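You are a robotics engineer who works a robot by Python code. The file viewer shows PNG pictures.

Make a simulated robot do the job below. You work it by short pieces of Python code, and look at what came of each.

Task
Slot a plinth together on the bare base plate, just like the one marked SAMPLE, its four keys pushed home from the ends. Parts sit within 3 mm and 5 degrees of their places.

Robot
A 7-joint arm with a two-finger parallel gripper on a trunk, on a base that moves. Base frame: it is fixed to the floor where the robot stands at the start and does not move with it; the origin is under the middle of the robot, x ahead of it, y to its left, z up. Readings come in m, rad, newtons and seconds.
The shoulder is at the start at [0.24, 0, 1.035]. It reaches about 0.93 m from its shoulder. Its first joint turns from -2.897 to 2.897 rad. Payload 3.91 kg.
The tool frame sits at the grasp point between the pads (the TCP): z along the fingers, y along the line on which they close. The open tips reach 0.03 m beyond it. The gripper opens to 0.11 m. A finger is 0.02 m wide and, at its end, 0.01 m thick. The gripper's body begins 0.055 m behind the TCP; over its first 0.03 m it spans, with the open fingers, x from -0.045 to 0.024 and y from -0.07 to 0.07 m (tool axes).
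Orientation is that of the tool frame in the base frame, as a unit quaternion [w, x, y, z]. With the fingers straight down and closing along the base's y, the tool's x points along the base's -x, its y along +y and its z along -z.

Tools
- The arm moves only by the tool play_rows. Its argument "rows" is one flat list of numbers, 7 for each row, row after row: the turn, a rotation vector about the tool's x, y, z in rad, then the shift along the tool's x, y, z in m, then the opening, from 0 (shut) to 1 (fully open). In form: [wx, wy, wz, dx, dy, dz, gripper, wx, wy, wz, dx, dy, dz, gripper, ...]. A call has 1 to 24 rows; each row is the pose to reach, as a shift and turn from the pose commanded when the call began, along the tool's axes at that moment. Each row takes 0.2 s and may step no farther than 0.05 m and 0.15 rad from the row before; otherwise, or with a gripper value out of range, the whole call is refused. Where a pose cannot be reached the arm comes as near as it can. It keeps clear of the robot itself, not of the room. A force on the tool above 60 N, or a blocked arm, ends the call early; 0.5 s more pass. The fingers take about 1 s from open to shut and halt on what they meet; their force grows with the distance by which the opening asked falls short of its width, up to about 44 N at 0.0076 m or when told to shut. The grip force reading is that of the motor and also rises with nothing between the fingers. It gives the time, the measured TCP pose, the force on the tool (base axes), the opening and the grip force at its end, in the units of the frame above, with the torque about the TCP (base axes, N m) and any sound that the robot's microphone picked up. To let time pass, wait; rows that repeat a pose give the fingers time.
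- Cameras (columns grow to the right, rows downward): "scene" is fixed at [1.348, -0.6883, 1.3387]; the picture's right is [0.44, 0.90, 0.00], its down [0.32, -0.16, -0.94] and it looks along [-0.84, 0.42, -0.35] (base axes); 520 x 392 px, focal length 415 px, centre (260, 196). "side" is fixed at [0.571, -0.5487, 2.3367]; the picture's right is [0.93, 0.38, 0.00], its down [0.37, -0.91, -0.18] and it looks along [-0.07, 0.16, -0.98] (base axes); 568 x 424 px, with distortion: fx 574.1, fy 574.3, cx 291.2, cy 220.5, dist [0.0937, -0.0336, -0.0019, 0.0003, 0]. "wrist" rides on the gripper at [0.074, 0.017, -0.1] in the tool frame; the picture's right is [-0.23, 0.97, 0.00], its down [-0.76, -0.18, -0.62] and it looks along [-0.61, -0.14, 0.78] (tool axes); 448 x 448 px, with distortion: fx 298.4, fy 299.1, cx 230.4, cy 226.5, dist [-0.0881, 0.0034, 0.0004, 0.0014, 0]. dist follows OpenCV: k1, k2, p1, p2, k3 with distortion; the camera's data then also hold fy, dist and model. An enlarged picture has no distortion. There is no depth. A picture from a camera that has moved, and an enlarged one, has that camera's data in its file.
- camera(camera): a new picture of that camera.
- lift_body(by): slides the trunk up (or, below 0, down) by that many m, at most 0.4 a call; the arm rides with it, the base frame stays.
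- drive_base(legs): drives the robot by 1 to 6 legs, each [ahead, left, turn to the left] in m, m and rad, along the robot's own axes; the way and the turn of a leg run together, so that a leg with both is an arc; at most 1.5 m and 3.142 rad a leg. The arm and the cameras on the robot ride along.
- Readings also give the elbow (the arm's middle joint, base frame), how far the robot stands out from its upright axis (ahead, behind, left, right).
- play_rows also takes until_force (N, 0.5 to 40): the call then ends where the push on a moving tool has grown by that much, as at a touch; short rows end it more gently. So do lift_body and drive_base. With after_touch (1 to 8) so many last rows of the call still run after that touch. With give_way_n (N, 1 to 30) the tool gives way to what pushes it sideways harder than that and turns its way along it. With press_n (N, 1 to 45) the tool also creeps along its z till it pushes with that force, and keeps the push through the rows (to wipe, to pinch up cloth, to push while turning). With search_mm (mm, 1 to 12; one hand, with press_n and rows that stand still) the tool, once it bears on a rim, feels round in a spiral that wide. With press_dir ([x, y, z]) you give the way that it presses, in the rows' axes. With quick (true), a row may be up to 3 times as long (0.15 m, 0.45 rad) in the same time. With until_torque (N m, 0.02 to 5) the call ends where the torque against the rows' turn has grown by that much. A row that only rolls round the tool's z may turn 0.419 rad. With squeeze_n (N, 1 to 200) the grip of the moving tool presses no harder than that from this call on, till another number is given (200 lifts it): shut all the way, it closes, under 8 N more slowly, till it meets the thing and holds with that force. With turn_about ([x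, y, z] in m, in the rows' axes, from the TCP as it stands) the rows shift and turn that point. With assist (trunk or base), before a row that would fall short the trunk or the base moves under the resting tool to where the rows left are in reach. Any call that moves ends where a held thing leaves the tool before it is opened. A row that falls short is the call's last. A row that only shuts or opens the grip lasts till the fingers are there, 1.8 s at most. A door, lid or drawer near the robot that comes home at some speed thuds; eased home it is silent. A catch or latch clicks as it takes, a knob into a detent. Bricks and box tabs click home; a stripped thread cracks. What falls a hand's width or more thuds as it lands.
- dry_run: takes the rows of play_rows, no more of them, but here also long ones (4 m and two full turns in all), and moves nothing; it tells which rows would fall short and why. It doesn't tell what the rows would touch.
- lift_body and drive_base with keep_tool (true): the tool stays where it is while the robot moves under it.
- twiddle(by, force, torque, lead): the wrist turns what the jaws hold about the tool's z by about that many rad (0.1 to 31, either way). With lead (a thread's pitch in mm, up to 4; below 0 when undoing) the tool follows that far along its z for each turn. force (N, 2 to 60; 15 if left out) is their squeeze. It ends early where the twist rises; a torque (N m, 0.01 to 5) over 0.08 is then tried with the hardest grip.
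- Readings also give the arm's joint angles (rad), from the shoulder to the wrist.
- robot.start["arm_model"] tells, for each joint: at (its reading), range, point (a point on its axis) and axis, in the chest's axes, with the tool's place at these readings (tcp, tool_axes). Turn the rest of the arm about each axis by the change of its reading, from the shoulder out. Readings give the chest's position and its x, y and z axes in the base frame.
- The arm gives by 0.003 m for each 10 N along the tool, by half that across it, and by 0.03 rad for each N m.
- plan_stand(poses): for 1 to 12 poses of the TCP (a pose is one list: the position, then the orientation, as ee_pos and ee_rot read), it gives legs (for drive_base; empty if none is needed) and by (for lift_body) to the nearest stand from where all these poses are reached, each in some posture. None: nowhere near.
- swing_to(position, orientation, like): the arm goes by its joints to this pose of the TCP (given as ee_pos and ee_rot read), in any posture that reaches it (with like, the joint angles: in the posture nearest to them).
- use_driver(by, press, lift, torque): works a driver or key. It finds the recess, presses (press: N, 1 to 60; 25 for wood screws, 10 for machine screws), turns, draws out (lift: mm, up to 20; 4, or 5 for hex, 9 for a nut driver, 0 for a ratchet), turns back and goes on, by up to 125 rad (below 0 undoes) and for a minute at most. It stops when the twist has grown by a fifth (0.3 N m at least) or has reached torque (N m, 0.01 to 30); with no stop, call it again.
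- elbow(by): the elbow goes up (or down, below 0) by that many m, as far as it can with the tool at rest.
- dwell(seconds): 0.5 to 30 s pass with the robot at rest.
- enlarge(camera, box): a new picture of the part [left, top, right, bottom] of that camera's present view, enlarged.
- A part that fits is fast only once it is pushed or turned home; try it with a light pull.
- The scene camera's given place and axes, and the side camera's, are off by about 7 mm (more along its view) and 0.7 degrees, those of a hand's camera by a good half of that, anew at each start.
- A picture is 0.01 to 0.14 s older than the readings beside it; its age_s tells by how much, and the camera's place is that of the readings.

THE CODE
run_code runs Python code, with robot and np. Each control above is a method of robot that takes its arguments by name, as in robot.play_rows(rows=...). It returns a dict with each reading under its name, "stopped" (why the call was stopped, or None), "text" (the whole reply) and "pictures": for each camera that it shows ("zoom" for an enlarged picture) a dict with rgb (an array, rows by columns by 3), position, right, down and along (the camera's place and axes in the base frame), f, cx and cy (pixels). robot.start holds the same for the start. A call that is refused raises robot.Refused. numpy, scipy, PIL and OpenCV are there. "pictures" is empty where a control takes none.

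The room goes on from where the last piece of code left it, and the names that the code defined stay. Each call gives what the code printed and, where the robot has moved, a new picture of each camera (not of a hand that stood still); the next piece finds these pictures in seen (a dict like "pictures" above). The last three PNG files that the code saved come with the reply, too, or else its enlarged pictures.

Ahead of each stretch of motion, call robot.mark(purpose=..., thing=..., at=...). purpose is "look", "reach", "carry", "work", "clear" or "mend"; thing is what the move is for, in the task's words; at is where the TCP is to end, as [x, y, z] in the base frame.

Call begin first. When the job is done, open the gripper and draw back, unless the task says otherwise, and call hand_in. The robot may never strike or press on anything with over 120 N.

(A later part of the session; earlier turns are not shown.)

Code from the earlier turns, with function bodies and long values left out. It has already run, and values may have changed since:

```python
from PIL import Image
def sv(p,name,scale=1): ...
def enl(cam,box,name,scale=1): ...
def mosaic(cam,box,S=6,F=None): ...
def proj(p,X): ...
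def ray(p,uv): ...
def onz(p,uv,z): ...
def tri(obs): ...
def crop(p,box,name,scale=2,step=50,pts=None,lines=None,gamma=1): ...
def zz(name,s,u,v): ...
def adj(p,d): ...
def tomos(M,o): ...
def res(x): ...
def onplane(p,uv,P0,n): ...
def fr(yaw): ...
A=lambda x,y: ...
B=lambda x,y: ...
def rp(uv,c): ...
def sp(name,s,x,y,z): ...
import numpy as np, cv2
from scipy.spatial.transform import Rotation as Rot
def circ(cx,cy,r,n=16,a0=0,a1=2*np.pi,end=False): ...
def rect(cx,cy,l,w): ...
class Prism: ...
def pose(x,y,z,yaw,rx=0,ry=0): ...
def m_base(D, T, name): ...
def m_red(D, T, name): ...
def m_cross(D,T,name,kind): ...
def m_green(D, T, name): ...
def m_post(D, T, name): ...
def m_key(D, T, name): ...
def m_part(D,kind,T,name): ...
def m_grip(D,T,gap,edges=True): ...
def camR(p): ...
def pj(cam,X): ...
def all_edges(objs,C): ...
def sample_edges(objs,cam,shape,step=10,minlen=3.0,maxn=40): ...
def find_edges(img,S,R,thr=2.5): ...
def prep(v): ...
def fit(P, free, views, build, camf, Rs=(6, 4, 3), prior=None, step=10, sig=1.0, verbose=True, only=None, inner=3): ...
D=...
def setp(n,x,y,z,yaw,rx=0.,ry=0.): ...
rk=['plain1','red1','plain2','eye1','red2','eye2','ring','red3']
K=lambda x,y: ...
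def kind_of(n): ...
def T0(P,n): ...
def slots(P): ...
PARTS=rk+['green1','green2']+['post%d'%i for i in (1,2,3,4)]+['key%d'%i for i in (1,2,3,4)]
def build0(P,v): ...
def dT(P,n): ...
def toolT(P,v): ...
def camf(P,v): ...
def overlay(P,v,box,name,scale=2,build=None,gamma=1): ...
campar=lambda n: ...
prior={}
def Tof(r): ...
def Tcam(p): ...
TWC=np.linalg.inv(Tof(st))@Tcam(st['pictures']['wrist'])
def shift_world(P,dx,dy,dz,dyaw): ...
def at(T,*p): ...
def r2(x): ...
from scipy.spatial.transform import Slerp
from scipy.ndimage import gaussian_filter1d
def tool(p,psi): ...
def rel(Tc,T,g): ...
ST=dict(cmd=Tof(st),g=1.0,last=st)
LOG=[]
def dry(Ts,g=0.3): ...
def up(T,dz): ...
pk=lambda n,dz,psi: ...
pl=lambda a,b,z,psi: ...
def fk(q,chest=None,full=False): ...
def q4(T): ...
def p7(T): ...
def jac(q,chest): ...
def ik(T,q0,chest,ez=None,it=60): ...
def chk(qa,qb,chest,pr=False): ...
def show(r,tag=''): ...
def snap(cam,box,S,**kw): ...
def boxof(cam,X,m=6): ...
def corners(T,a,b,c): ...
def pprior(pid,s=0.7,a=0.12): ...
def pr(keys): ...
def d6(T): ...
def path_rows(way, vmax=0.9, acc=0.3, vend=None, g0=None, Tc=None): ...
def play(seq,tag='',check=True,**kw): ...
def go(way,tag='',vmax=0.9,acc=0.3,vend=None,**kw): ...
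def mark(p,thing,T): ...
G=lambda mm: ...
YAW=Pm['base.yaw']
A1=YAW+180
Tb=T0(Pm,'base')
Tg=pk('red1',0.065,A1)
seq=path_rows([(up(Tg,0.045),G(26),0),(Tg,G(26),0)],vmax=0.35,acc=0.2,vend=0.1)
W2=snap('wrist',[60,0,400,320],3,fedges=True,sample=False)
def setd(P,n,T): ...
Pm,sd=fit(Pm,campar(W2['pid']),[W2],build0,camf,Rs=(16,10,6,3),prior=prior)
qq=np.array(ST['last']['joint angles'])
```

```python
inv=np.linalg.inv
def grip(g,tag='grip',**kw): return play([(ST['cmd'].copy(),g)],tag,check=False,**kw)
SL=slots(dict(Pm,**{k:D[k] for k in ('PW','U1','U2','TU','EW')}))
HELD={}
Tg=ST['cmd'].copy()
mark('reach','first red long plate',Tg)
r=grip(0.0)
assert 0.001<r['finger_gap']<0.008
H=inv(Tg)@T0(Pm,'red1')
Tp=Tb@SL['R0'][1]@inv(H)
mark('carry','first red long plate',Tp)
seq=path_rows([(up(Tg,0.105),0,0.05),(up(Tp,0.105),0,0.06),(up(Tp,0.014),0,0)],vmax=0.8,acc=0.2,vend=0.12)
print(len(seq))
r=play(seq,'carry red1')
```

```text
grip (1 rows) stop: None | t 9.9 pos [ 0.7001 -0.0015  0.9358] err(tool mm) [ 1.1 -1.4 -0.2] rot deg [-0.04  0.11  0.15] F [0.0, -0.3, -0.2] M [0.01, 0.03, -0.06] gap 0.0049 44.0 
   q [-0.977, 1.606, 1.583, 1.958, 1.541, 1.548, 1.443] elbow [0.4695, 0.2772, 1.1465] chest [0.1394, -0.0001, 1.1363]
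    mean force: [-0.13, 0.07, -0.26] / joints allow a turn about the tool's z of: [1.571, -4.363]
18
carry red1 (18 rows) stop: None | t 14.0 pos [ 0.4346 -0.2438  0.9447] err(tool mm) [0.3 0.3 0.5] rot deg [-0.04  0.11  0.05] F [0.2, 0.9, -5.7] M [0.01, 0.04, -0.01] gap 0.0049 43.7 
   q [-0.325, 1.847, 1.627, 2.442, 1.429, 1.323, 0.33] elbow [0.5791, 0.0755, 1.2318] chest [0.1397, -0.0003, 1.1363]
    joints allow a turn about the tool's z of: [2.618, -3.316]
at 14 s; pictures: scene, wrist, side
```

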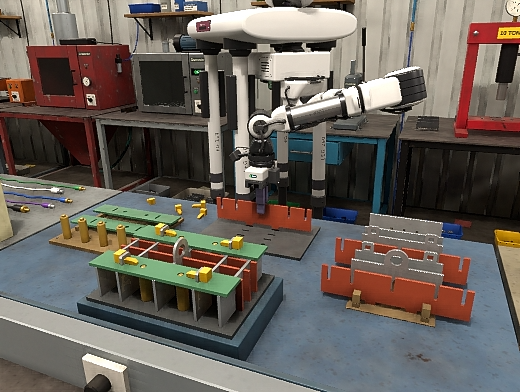

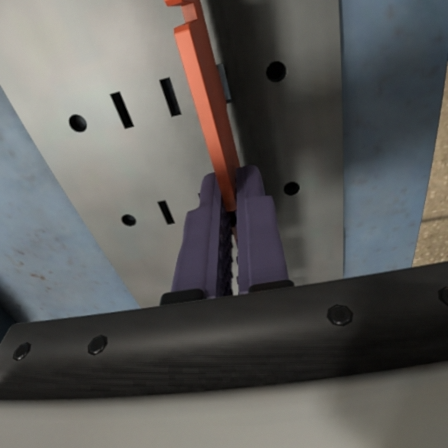

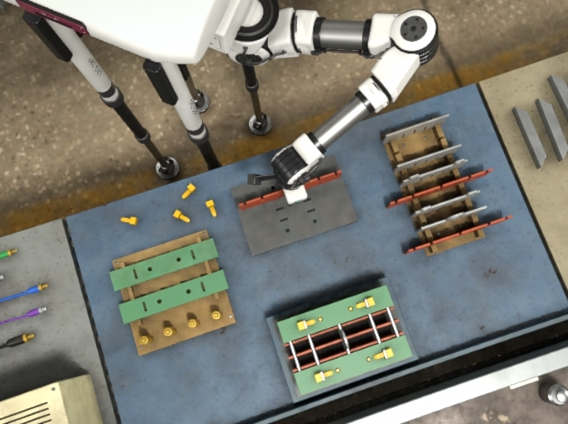

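```python
WHERE={n:('src',) for n in PARTS}
def partT(P,v,n):
    w_=v['where'][n]
    if w_[0]=='src': return T0(P,n)
    if w_[0]=='held': return toolT(P,v)@w_[1]@dT(P,w_[2])
    return T0(P,'base')@SL[w_[1]][1]@dT(P,'at_'+n)
def build1(P,v):
    if 'where' not in v: return build0(P,v)
    o=m_base(P,T0(P,'base'),'base')
    for n,w_ in v['where'].items():
        if w_[0]!='src' or n in v.get('src',()): o+=m_part(P,kind_of(n),partT(P,v,n),n)
    if v.get('sample',False):
        Ts=T0(P,'sample'); oo=m_base(P,Ts,'s_base')
        for k,(kd,T) in SL.items():
            if k[0] in 'GK' or k=='C2': oo+=m_part(P,kd,Ts@T,'s_'+k)
        for x in oo: x.use=False
        o+=oo
    o+=m_grip(P,toolT(P,v),v['gap'],edges=v.get('fedges',False))
    return o
def look(X,cams=('wrist','scene','side'),wbox=(60,0,400,300),src=(),wS=3):
    vs=[]
    for c in cams:
        v=snap(c,list(wbox) if c=='wrist' else boxof(c,X),wS if c=='wrist' else 6,where=dict(WHERE),src=src,sample=(c=='scene'),fedges=False,stepk=1.0 if c=='wrist' else 0.6)
        if c=='wrist': v['Rk']=1.5
        vs.append(v)
    pid=vs[0]['pid']; pprior(pid,1.2,0.3)
    T=vs[0]['tcp'].copy(); T[:3,3]=0.35*T[:3,3]+0.65*ST['cmd'][:3,3]; setd(Pm,pid,inv(vs[0]['tcp'])@T)
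    return vs
def hold(n,H):
    hid='h%d'%len(LOG); WHERE[n]=('held',H,hid)
    for j in range(6): Pm['%s.%d'%(hid,j)]=0.; prior['%s.%d'%(hid,j)]=(0,1.0 if j<3 else 0.8)
    return hid
hid=hold('red1',H)
vs=look(corners(Tb,(-145,145),(-95,95),(0,80)))
pid=vs[0]['pid']
Pm,sd=fit(Pm,campar(pid)+campar(hid),vs,build1,camf,Rs=(8,5,3,2.5),prior=prior)
pr(campar(pid)); pr(campar(hid)); print('fitted vs cmd',d6(inv(ST['cmd'])@toolT(Pm,vs[0])))
print('part vs slot',d6(inv(Tb@SL['R0'][1])@partT(Pm,vs[0],'red1')))
for v,nm in zip(vs,'abc'): overlay(Pm,v,None,nm+'.png',1 if v['cam']=='wrist' else 1.6,build=build1)
```

```text
view wrist@p5 n 442 med|r| 0.40 inl 0.97
  view scene@p5 n 732 med|r| 0.25 inl 0.95
  view side@p5 n 638 med|r| 0.14 inl 0.99
p5.0 -0.24(0.09), p5.1 -2.17(0.10), p5.2 0.50(0.16), p5.3 -0.14(0.06), p5.4 0.14(0.09), p5.5 0.04(0.05)
h5.0 0.99(0.08), h5.1 -0.14(0.07), h5.2 0.27(0.17), h5.3 0.02(0.07), h5.4 -0.24(0.09), h5.5 0.29(0.05)
fitted vs cmd [ 0.03 -1.91  0.98 -0.18  0.24  0.09]
part vs slot [ 0.69 -1.86 13.28  0.2   0.    0.2 ]
at 14 s; pictures: a.png, b.png, c.png
```

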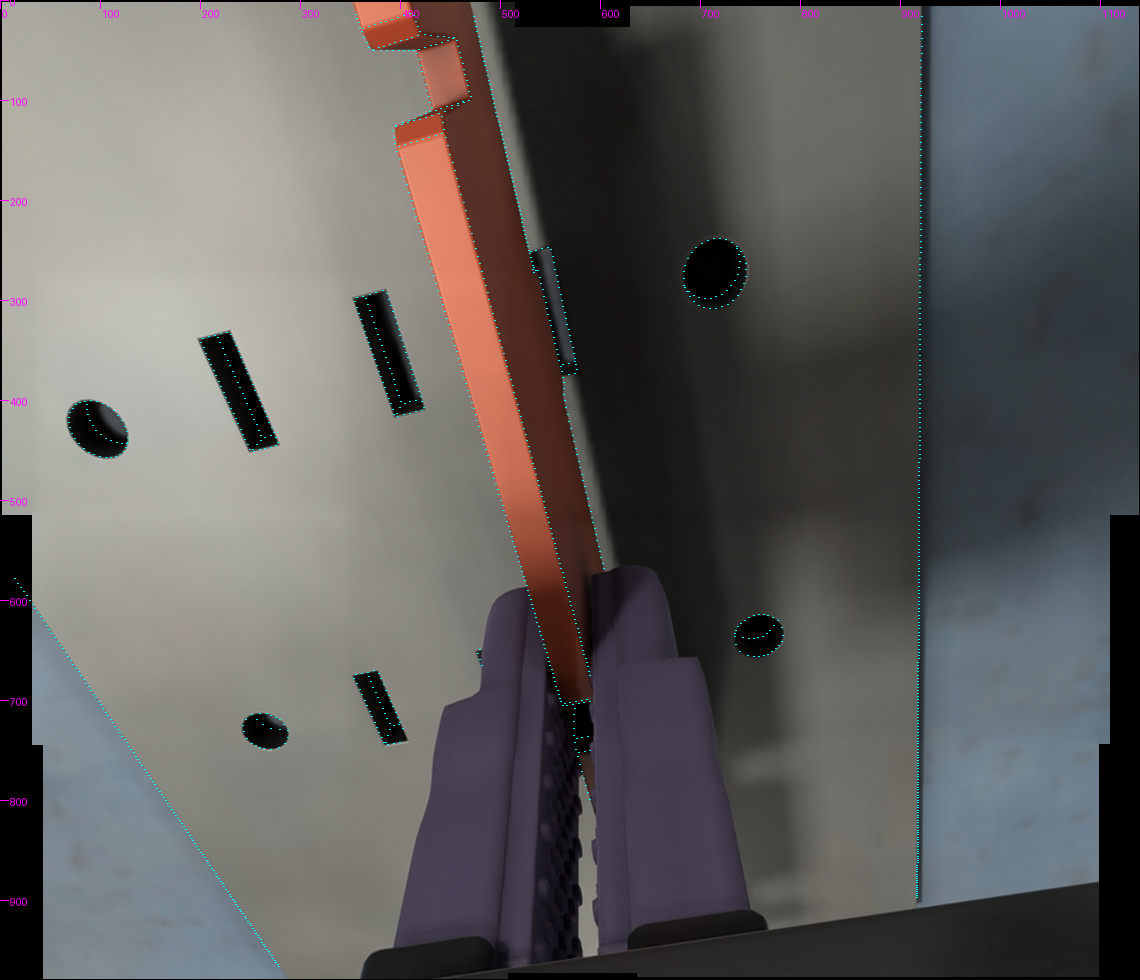

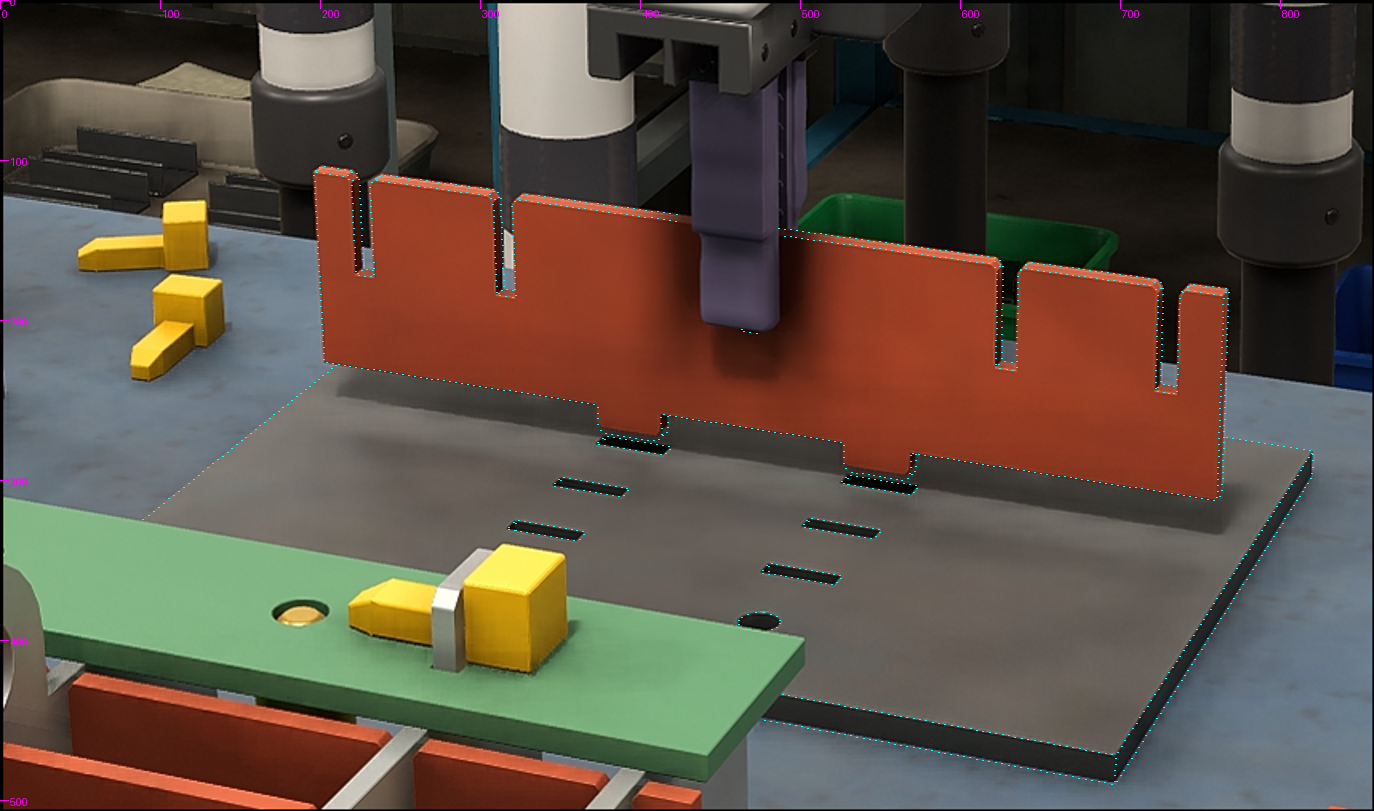

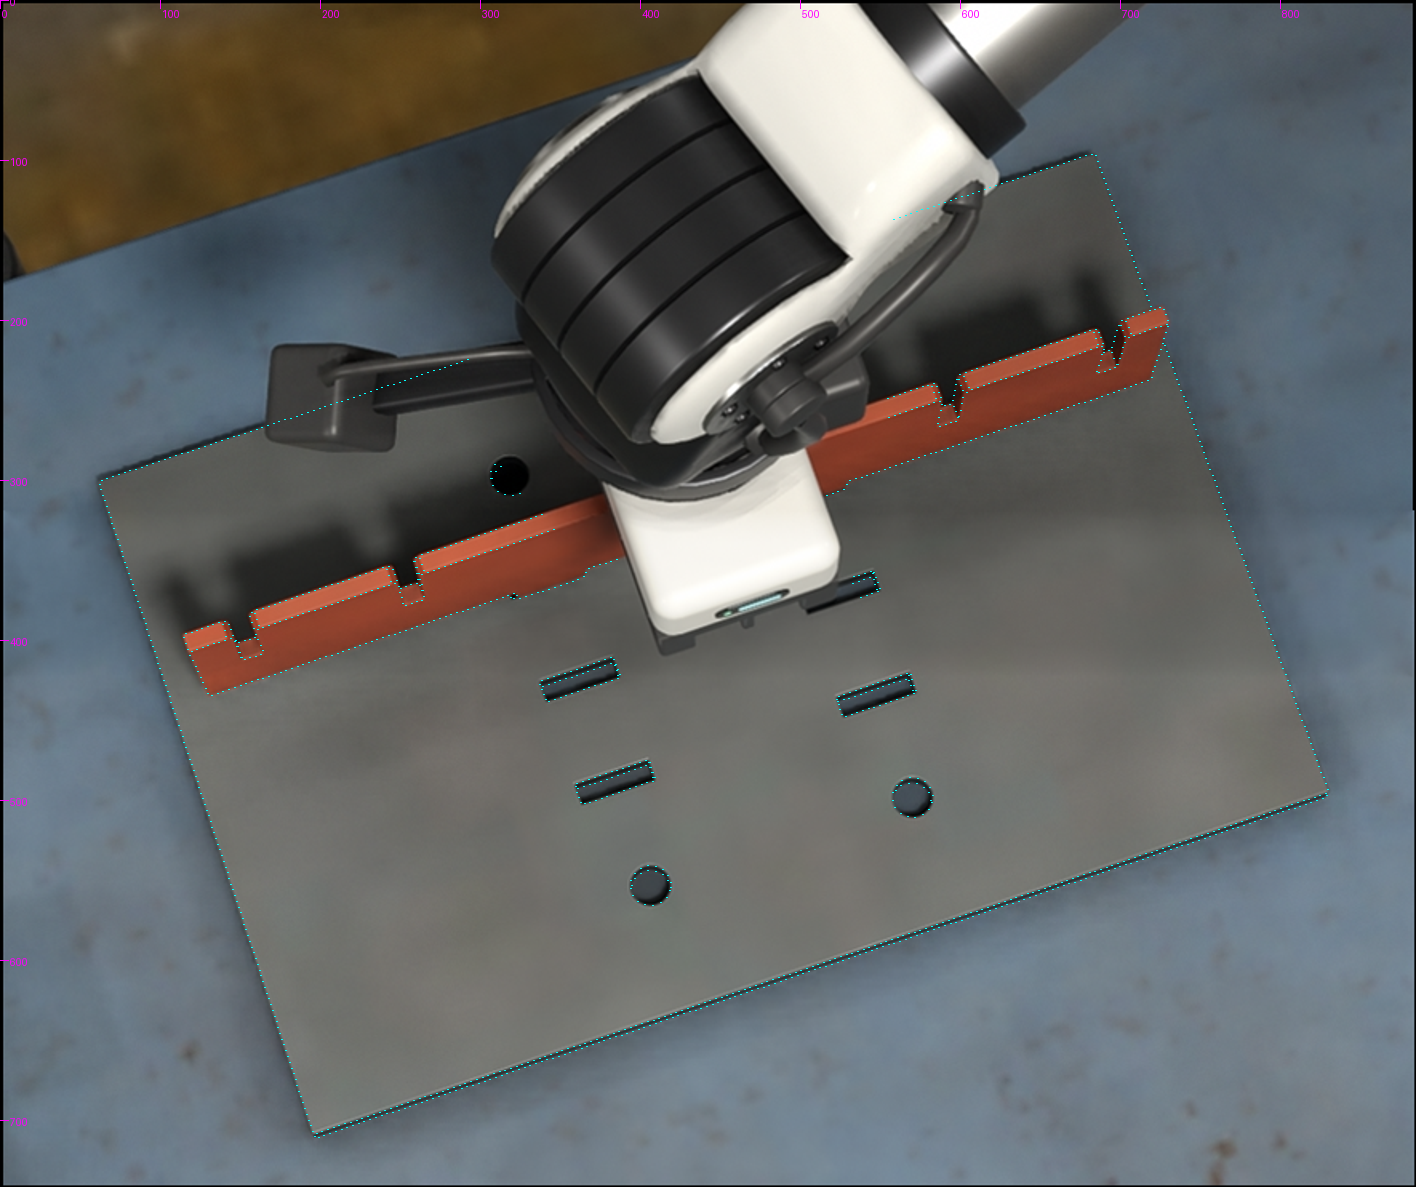

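```python
Pm['TH']=7.5
def aim(n,slot,v,dz=0,off=(0,0,0),rot=True):
    want=up(T0(Pm,'base')@SL[slot][1]@pose(*off,0),dz); have=partT(Pm,v,n)
    if not rot: want[:3,:3]=have[:3,:3]
    return want@inv(have)@v['cmd']
def measure(n,slot,X=None,cams=('wrist','scene','side'),save=False,Rs=(8,5,3,2.5),extra=(),**kw):
    if X is None: X=corners(Tb,(-145,145),(-95,95),(0,80))
    vs=look(X,cams,**kw); pid=vs[0]['pid']; hid=WHERE[n][2]
    global Pm,sd
    Pm,sd=fit(Pm,campar(pid)+campar(hid)+list(extra),vs,build1,camf,Rs=Rs,prior=prior)
    print('tool vs cmd',d6(inv(ST['cmd'])@toolT(Pm,vs[0])),' in hand',d6(dT(Pm,hid)))
    print('part vs slot',d6(inv(T0(Pm,'base')@SL[slot][1])@partT(Pm,vs[0],n)))
    if save:
        for v,nm in zip(vs,'abc'): overlay(Pm,v,None,nm+'.png',0.8 if v['cam']=='wrist' else 1.3,build=build1)
    return vs
T1=aim('red1','R0',vs[0],0.0095)
r=go([(T1,0,0)],'align',acc=0.05)
vs=measure('red1','R0',cams=('wrist','side'))
```

```text
align (3 rows) stop: None | t 14.9 pos [ 0.4343 -0.2425  0.9401] err(tool mm) [-1.1 -0.6  1.3] rot deg [ 0.27  0.06 -0.15] F [-0.3, -0.4, -6.6] M [-0.02, -0.02, 0.0] gap 0.0049 43.6 
   q [-0.325, 1.845, 1.641, 2.456, 1.454, 1.314, 0.312] elbow [0.5792, 0.0749, 1.2328] chest [0.1396, -0.0002, 1.1363]
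    joints allow a turn about the tool's z of: [2.618, -3.316]
  view wrist@p6 n 439 med|r| 0.47 inl 0.97
  view side@p6 n 652 med|r| 0.14 inl 0.99
tool vs cmd [-0.17 -1.04  1.86  0.14  0.12 -0.14]  in hand [ 0.93 -0.09  0.02  0.08 -0.17  0.3 ]
part vs slot [ 0.27  0.55  8.38 -0.26 -0.05  0.24]
at 15 s; pictures: scene, wrist, side, 185_zoom.png, 186_zoom.png, 187_zoom.png
```

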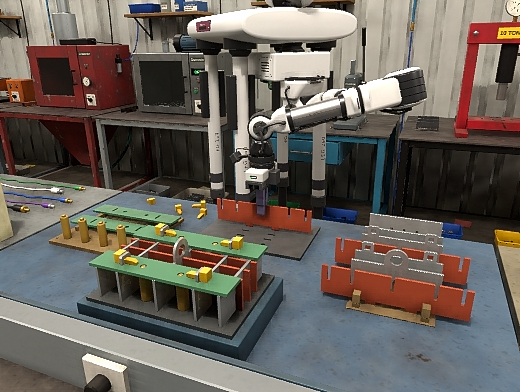

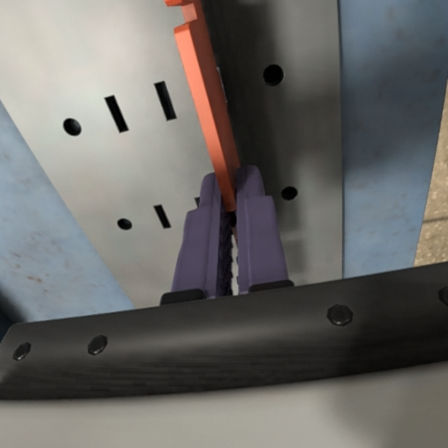

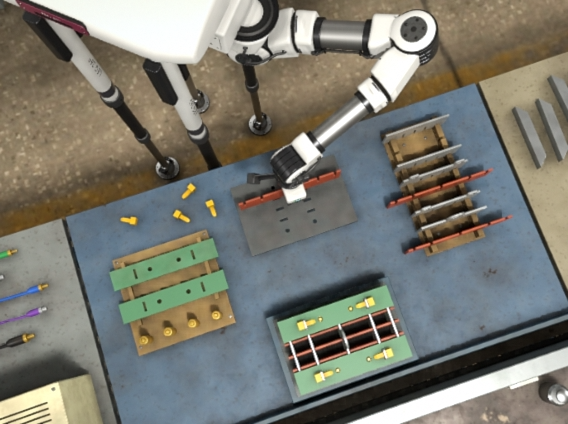

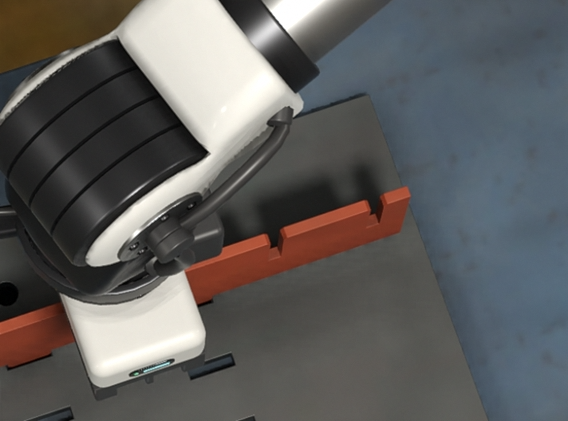

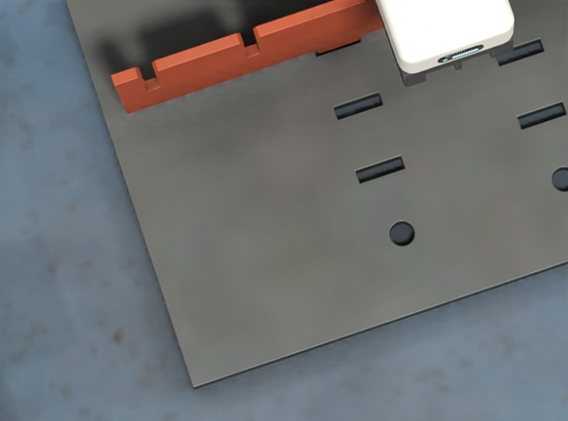

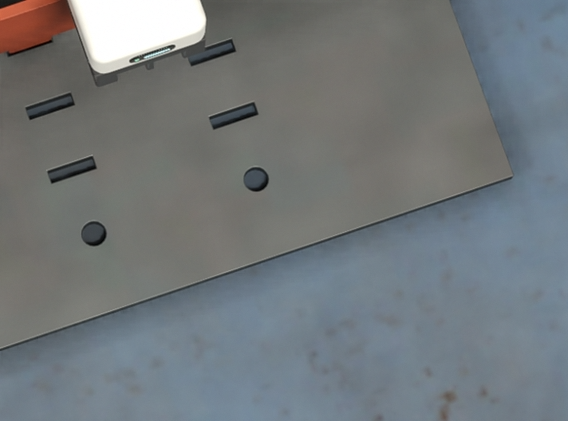

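```python
def blank():
    Image.new('RGB',(8,8)).save('z.png')
T1=aim('red1','R0',vs[0],0.0080,rot=False); T2=up(T1,-0.0105)
seq=[(T1,0)]+[(up(T1,-d*1e-3),0) for d in (1.5,3.5,6,8.5,10.5)]
r=play(seq,'insert red1',until_force=9)
vs=measure('red1','R0',cams=('wrist','scene'),Rs=(12,8,5,3),save=True)
```

```text
insert red1 (6 rows) stop: None | t 16.4 pos [ 0.433  -0.2423  0.9319] err(tool mm) [-0.5  0.9 -1.4] rot deg [ 0.12  0.12 -0.15] F [0.1, 0.4, -1.2] M [0.0, 0.01, 0.03] gap 0.0049 44.3 
   q [-0.316, 1.834, 1.667, 2.454, 1.478, 1.304, 0.309] elbow [0.5847, 0.0738, 1.2274] chest [0.1394, -0.0001, 1.1364]
    joints allow a turn about the tool's z of: [2.618, -3.316]
  view wrist@p7 n 422 med|r| 0.44 inl 0.95
  view scene@p7 n 685 med|r| 0.24 inl 0.97
tool vs cmd [ 0.1  -1.02 -0.76  0.16  0.19 -0.09]  in hand [ 0.88 -0.09  0.15  0.05 -0.18  0.33]
part vs slot [-0.4   0.02  0.25 -0.32  0.01  0.22]
at 16 s; pictures: scene, wrist, side, a.png, b.png
```

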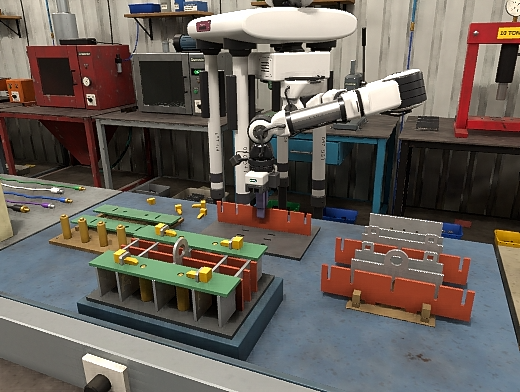

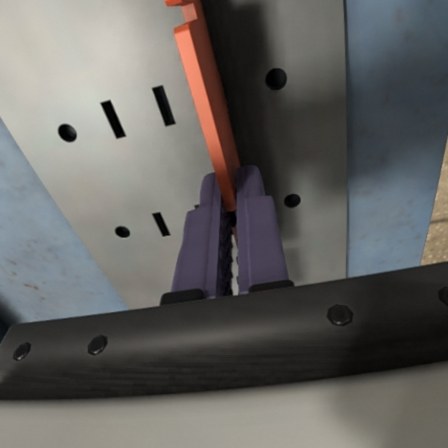

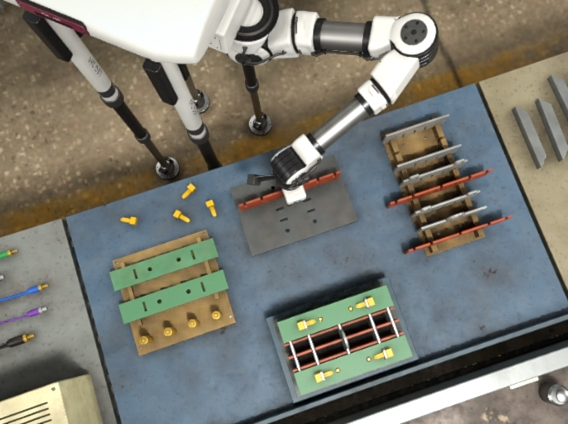

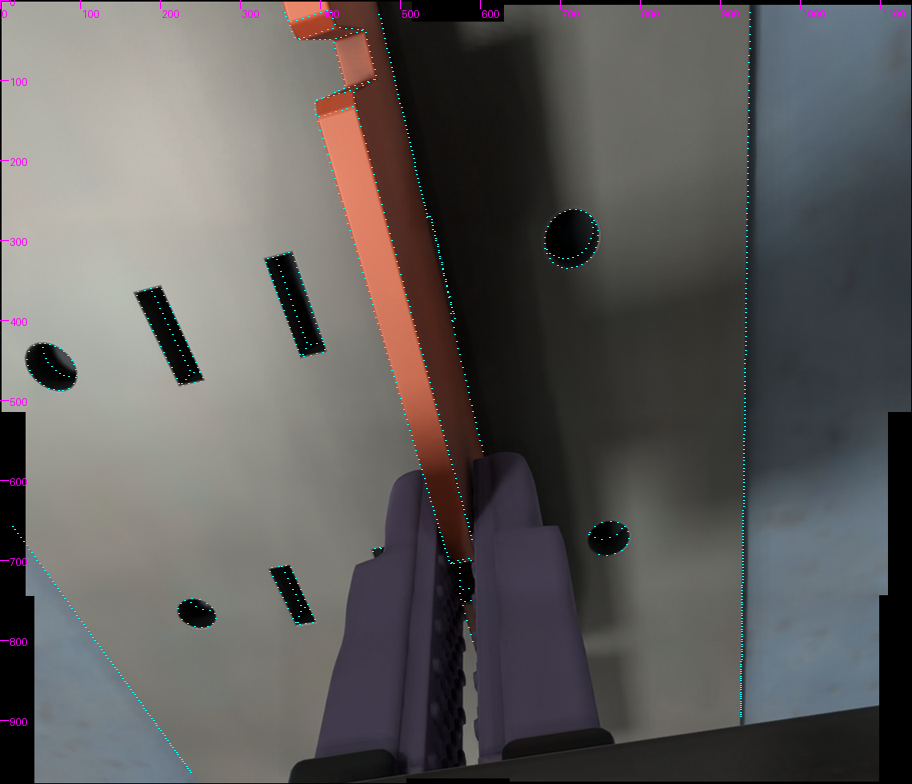

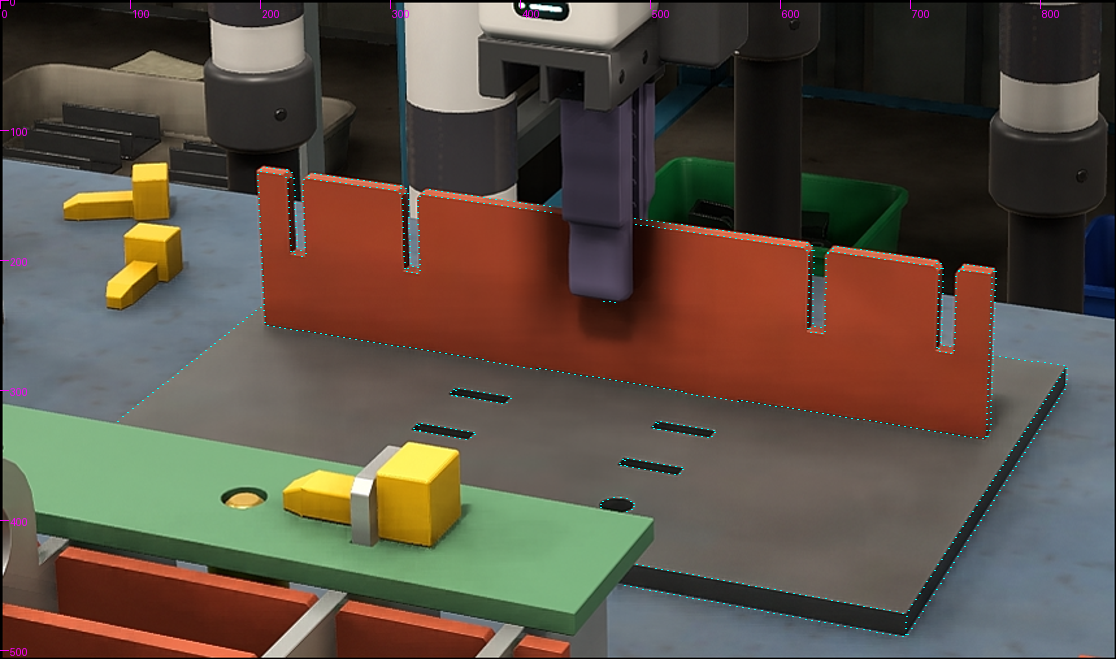

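```python
def placed(n,slot,v=None):
    Tn=inv(T0(Pm,'base')@SL[slot][1])@partT(Pm,v,n) if v is not None else np.eye(4)
    WHERE[n]=('placed',slot); setd(Pm,'at_'+n,Tn)
    for j in range(6): prior['at_%s.%d'%(n,j)]=(0,0.7 if j<3 else 0.7)
placed('red1','R0',vs[0])
Tc=ST['cmd'].copy(); Tg=pk('red2',0.065,A1)
mark('clear','first red long plate',up(Tc,0.05))
r=grip(G(22),'open')
mark('reach','second red long plate',Tg)
r=go([(up(Tc,0.095),G(22),0.05),(up(Tg,0.09),G(22),0.04),(Tg,G(22),0)],'to red2',vmax=0.85,acc=0.25,vend=0.12)
def where_tool(src,X=None,save=True,Rs=(16,10,6,3),cams=('wrist',)):
    global Pm,sd
    vs=look(X,cams,src=src); pid=vs[0]['pid']
    Pm,sd=fit(Pm,campar(pid),vs,build1,camf,Rs=Rs,prior=prior)
    print('tool vs cmd',d6(inv(ST['cmd'])@toolT(Pm,vs[0])))
    if save: overlay(Pm,vs[0],None,'a.png',0.7,build=build1)
    return vs
vg=where_tool(rk)
```

```text
open (1 rows) stop: None | t 17.6 pos [ 0.4331 -0.2424  0.932 ] err(tool mm) [-0.5  0.8 -1.5] rot deg [ 0.12  0.12 -0.15] F [-0.8, -0.3, 0.0] M [0.02, -0.04, -0.01] gap 0.0219 0.0 
   q [-0.316, 1.834, 1.667, 2.452, 1.477, 1.306, 0.309] elbow [0.5847, 0.0738, 1.2274] chest [0.1394, -0.0001, 1.1364]
    mean force: [-0.17, -0.07, -1.64] / joints allow a turn about the tool's z of: [2.618, -3.316]
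to red2 (18 rows) stop: None | t 21.6 pos [ 0.7828 -0.0941  0.9367] err(tool mm) [ 0.3  0.6 -1.1] rot deg [-0.07 -0.15  0.04] F [0.3, -0.3, 0.0] M [0.0, 0.02, 0.0] gap 0.0219 0.0 
   q [-0.627, 1.66, 1.646, 1.602, 1.484, 1.496, 1.45] elbow [0.5515, 0.1802, 1.1678] chest [0.1395, -0.0001, 1.1363]
    joints allow a turn about the tool's z of: [1.396, -4.538]
  view wrist@p9 n 1156 med|r| 0.39 inl 0.95
tool vs cmd [-0.64  0.12 -0.27 -0.14  0.02  0.09]
at 22 s; pictures: scene, wrist, side, a.png
```

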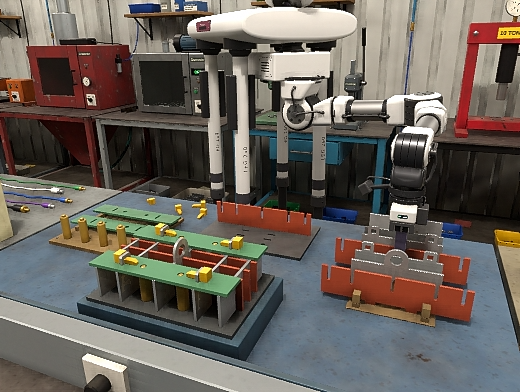

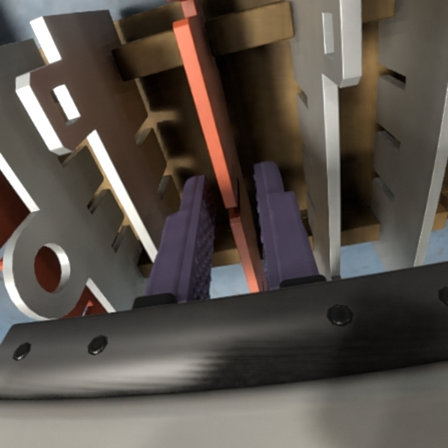

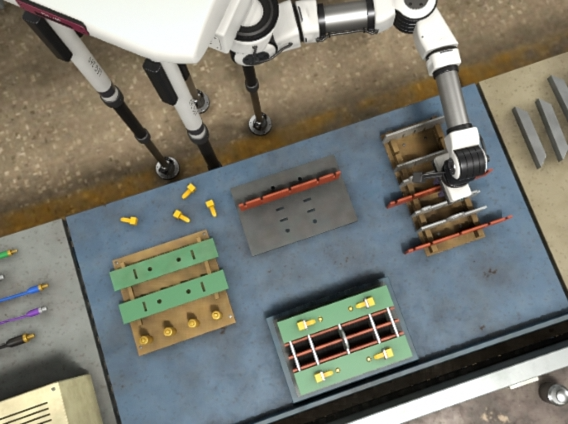

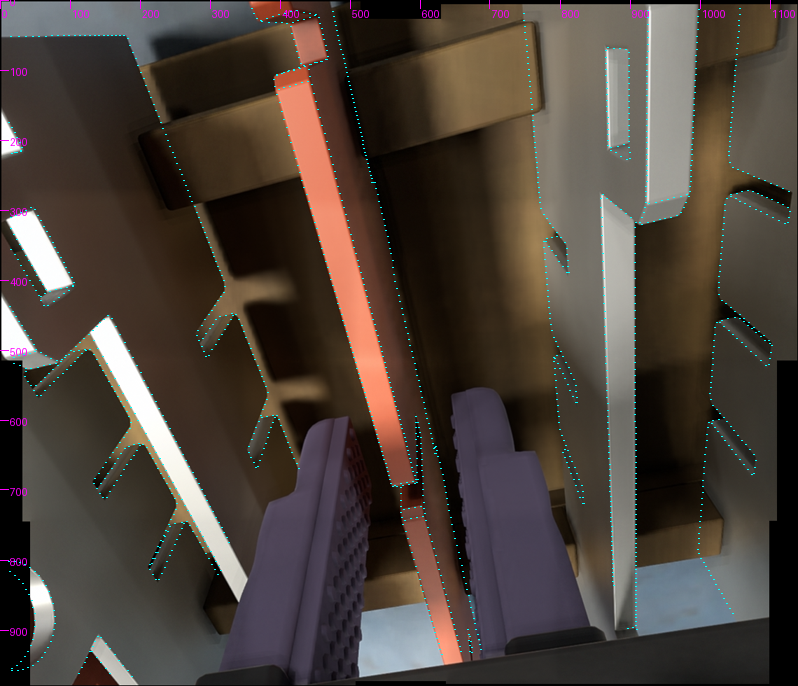

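```python
from scipy.spatial import cKDTree
def cloud(objs,h=3.0):
    out=[]
    for o in objs:
        L=o.loops[0]; lo,hi=L.min(0),L.max(0)
        g=np.stack(np.meshgrid(np.arange(lo[0]+h/2,hi[0],h),np.arange(lo[1]+h/2,hi[1],h)),-1).reshape(-1,2)
        g=g[o.inside(g)] if len(g) else g
        b=[]
        for Lp in o.loops:
            for a,c in zip(Lp,np.roll(Lp,-1,0)):
                n=max(1,int(np.ceil(np.linalg.norm(c-a)/h))); b.append(a+(c-a)*(np.arange(n)/n)[:,None])
        b=np.concatenate(b)
        for z in np.linspace(o.n0,o.n1,max(2,int(abs(o.n1-o.n0)/h)+1)): out.append(o.W(b,z))
        if len(g): out+=[o.W(g,o.n0),o.W(g,o.n1)]
    return np.concatenate(out)
def clearance(seq,held=None,skip=(),lagw=1.0,start=None):
    v=dict(where=WHERE); objs=m_base(Pm,T0(Pm,'base'),'base') if 'base' not in skip else []
    for n,w_ in WHERE.items():
        if w_[0]!='held' and n not in skip: objs+=m_part(Pm,kind_of(n),partT(Pm,v,n),n)
    Ts=T0(Pm,'sample')
    for k,(kd,T) in SL.items():
        if k[0] in 'GK' or k=='C2': objs+=m_part(Pm,kd,Ts@T,'s_'+k)
    tree=cKDTree(cloud(objs,2.5))
    Ts_=[ST['cmd'] if start is None else start]+[T for T,g in seq]; gs=[ST['g']]+[g for T,g in seq]
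    t=np.arange(0,len(Ts_)-1+1e-6,0.25); pos=np.array([T[:3,3] for T in Ts_]); pos=np.stack([np.interp(t,np.arange(len(Ts_)),pos[:,j]) for j in range(3)],1)
    pos=gaussian_filter1d(np.r_[[pos[0]]*12,pos,[pos[-1]]*12],2.4*lagw,axis=0,mode='nearest')[12:-12]
    RR=Slerp(np.arange(len(Ts_)),Rot.from_matrix([T[:3,:3] for T in Ts_]))(t).as_matrix()
    hp=cloud(m_part(Pm,kind_of(held),WHERE[held][1],held),2.5) if held else None
    gap=ST['last']['finger_gap'] if held else max(gs)*0.11
    gp=cloud(m_grip(Pm,np.eye(4),gap)[:6],4.0)
    dh=[];dg=[]
    for p,R in zip(pos,RR):
        if held: dh.append(tree.query(hp@R.T+p,distance_upper_bound=0.06)[0].min())
        dg.append(tree.query(gp@R.T+p,distance_upper_bound=0.06)[0].min())
    f=lambda d:[int(min(60,x*1000)) for x in np.minimum.reduceat(np.array(d),np.arange(0,len(d),4))]
    if held: print(' clearance part',f(dh))
    print(' clearance hand',f(dg))
def bias(T,d):
    M=np.eye(4); M[:3,3]=-np.array(d)*1e-3; return T@M
Tg=ST['cmd'].copy(); H=inv(toolT(Pm,vg[0]))@T0(Pm,'red2'); H[1,3]=0
r=grip(0.0); assert 0.003<r['finger_gap']<0.007
hid=hold('red2',H)
Tp=bias(Tb@SL['R1'][1]@inv(H),(0,-1.4,0.8))
seq=path_rows([(up(Tg,0.135),0,0.05),(up(Tp,0.13),0,0.06),(up(Tp,0.012),0,0)],vmax=0.8,acc=0.2,vend=0.1)
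clearance(seq,'red2')
```

```text
grip (1 rows) stop: None | t 22.3 pos [ 0.7829 -0.0941  0.9368] err(tool mm) [ 0.2  0.5 -1.2] rot deg [-0.07 -0.15  0.15] F [0.6, -0.9, 0.2] M [0.01, -0.02, -0.1] gap 0.0048 44.1 
   q [-0.627, 1.66, 1.646, 1.602, 1.484, 1.496, 1.452] elbow [0.5515, 0.1802, 1.1678] chest [0.1394, -0.0001, 1.1363]
    mean force: [-0.03, 0.08, -0.17] / joints allow a turn about the tool's z of: [1.396, -4.538]
 clearance part [36, 36, 36, 36, 36, 40, 48, 44, 43, 48, 48, 54, 60, 60, 47, 28, 23, 23, 20, 11, 6, 6]
 clearance hand [19, 22, 27, 35, 57, 60, 60, 60, 60, 60, 60, 60, 60, 60, 60, 59, 37, 22, 14, 13, 13, 13]
at 22 s; pictures: scene, wrist, side
```

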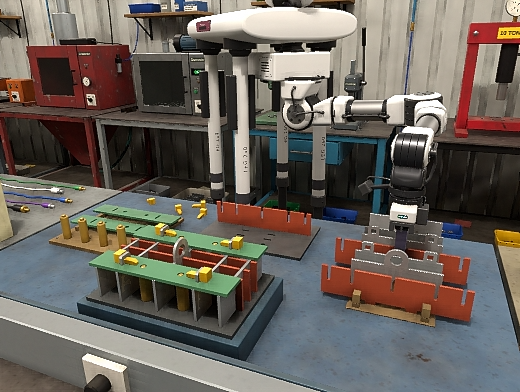

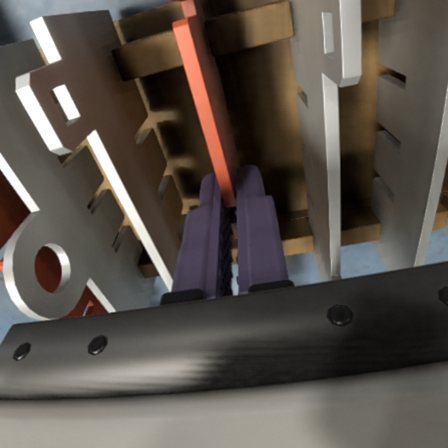

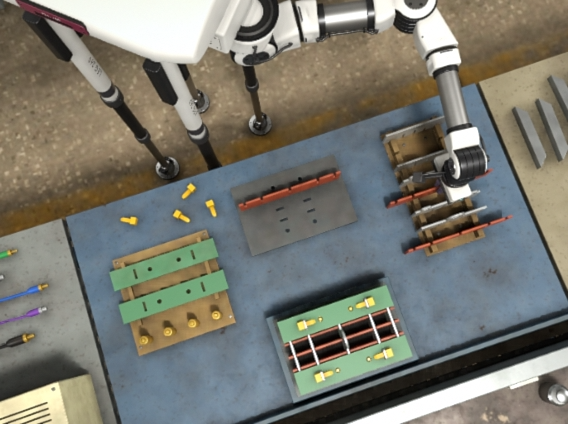

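```python
mark('carry','second red long plate',Tp)
r=play(seq,'carry red2')
vs=measure('red2','R1',extra=campar('at_red1'),save=True)
pr(campar('at_red1'))
```

```text
carry red2 (21 rows) stop: None | t 26.8 pos [ 0.4531 -0.2647  0.9439] err(tool mm) [0.8 1.1 0.4] rot deg [ 0.08 -0.17 -0.05] F [0.1, 0.4, -6.8] M [0.01, 0.01, -0.02] gap 0.0048 44.3 
   q [-0.284, 1.812, 1.63, 2.358, 1.438, 1.363, 0.368] elbow [0.5845, 0.0632, 1.2176] chest [0.1409, -0.0001, 1.136]
    joints allow a turn about the tool's z of: [2.618, -3.316]
  view wrist@p11 n 635 med|r| 0.44 inl 0.96
  view scene@p11 n 794 med|r| 0.21 inl 0.95
  view side@p11 n 830 med|r| 0.15 inl 0.98
tool vs cmd [ 0.28 -0.54  1.34  0.    0.03 -0.02]  in hand [-0.08 -0.11 -0.23  0.17 -0.02  0.23]
part vs slot [-0.4   0.75 11.24  0.16  0.02  0.25]
at_red1.0 -0.39(0.09), at_red1.1 -0.06(0.08), at_red1.2 0.50(0.11), at_red1.3 0.11(0.09), at_red1.4 -0.01(0.07), at_red1.5 0.17(0.04)
at 27 s; pictures: scene, wrist, side, a.png, b.png, c.png
```

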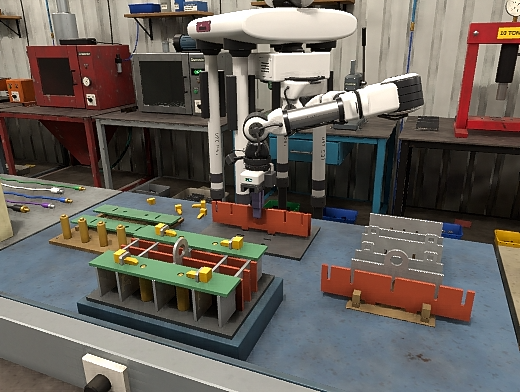

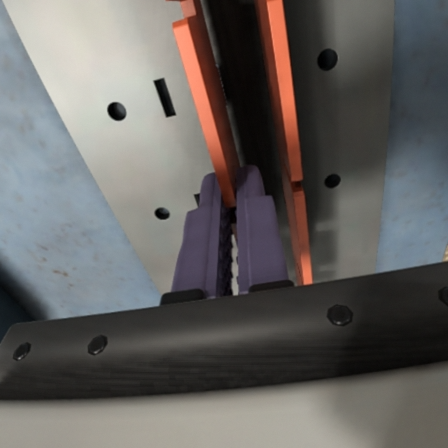

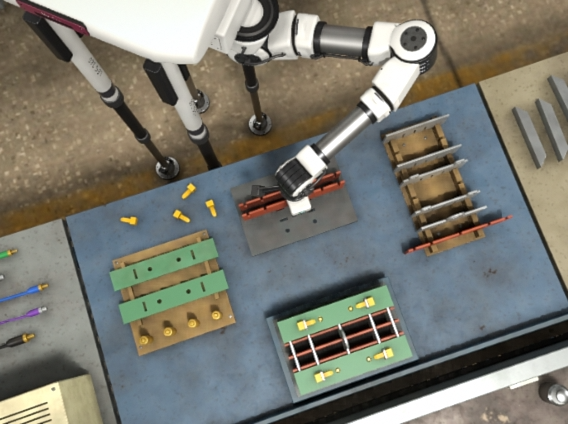

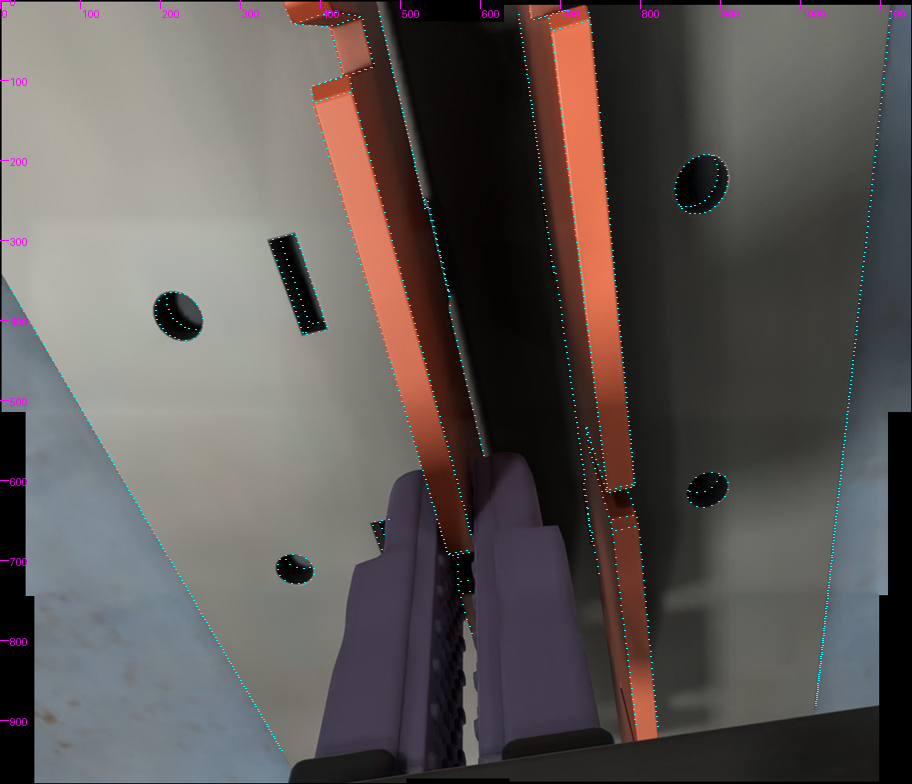

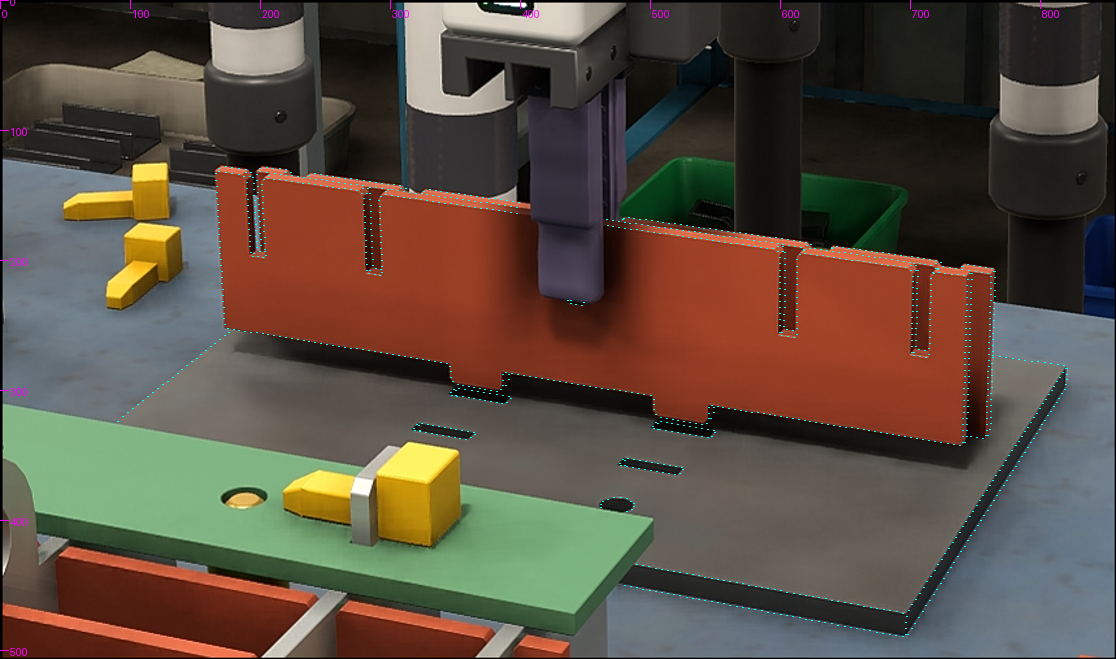

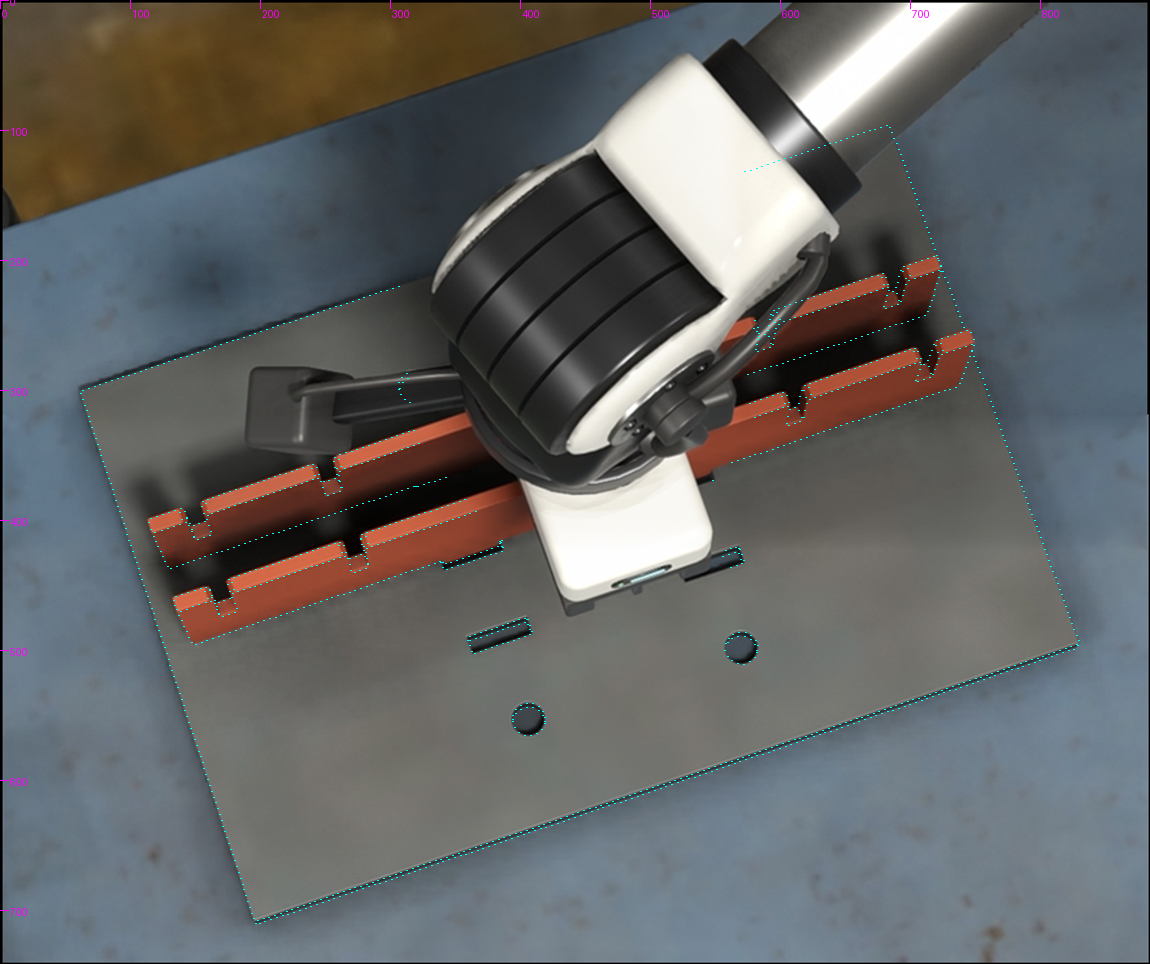

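```python
def aim(n,slot,v,dz=0,off=(0,0,0),rot='yaw'):
    want=up(T0(Pm,'base')@SL[slot][1]@pose(*off,0),dz); have=partT(Pm,v,n)
    if rot=='yaw':
        a=Rot.from_matrix(want[:3,:3]@have[:3,:3].T).as_rotvec()[2]; want[:3,:3]=Rot.from_rotvec([0,0,a]).as_matrix()@have[:3,:3]
    elif not rot: want[:3,:3]=have[:3,:3]
    return want@inv(have)@v['cmd']
T1=aim('red2','R1',vs[0],0.0,off=(-0.1,0,0))
seq=[(up(T1,d*1e-3),0) for d in (10.2,9,7.8,6.3,4,1.5,-1,-2.5)]
r=play(seq,'insert red2',until_force=9)
vs=measure('red2','R1',cams=('wrist','scene'),Rs=(12,8,5,3),save=True)
```

```text
insert red2 (8 rows) stop: None | t 28.7 pos [ 0.4532 -0.2642  0.9326] err(tool mm) [ 0.7  2.2 -2.1] rot deg [ 0.04 -0.06 -0.19] F [1.4, 1.5, -0.4] M [0.02, 0.0, -0.05] gap 0.0048 43.7 
   q [-0.276, 1.798, 1.662, 2.353, 1.468, 1.349, 0.367] elbow [0.5881, 0.0617, 1.2148] chest [0.1406, 0.0001, 1.1361]
    joints allow a turn about the tool's z of: [2.618, -3.316]
  view wrist@p12 n 642 med|r| 0.49 inl 0.96
  view scene@p12 n 919 med|r| 0.22 inl 0.95
tool vs cmd [ 0.53 -0.9  -1.51 -0.03  0.14 -0.19]  in hand [-0.01 -0.16 -0.23  0.14 -0.13  0.2 ]
part vs slot [-0.4  -0.39  0.35  0.17  0.02  0.14]
at 29 s; pictures: scene, wrist, side, a.png, b.png
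```

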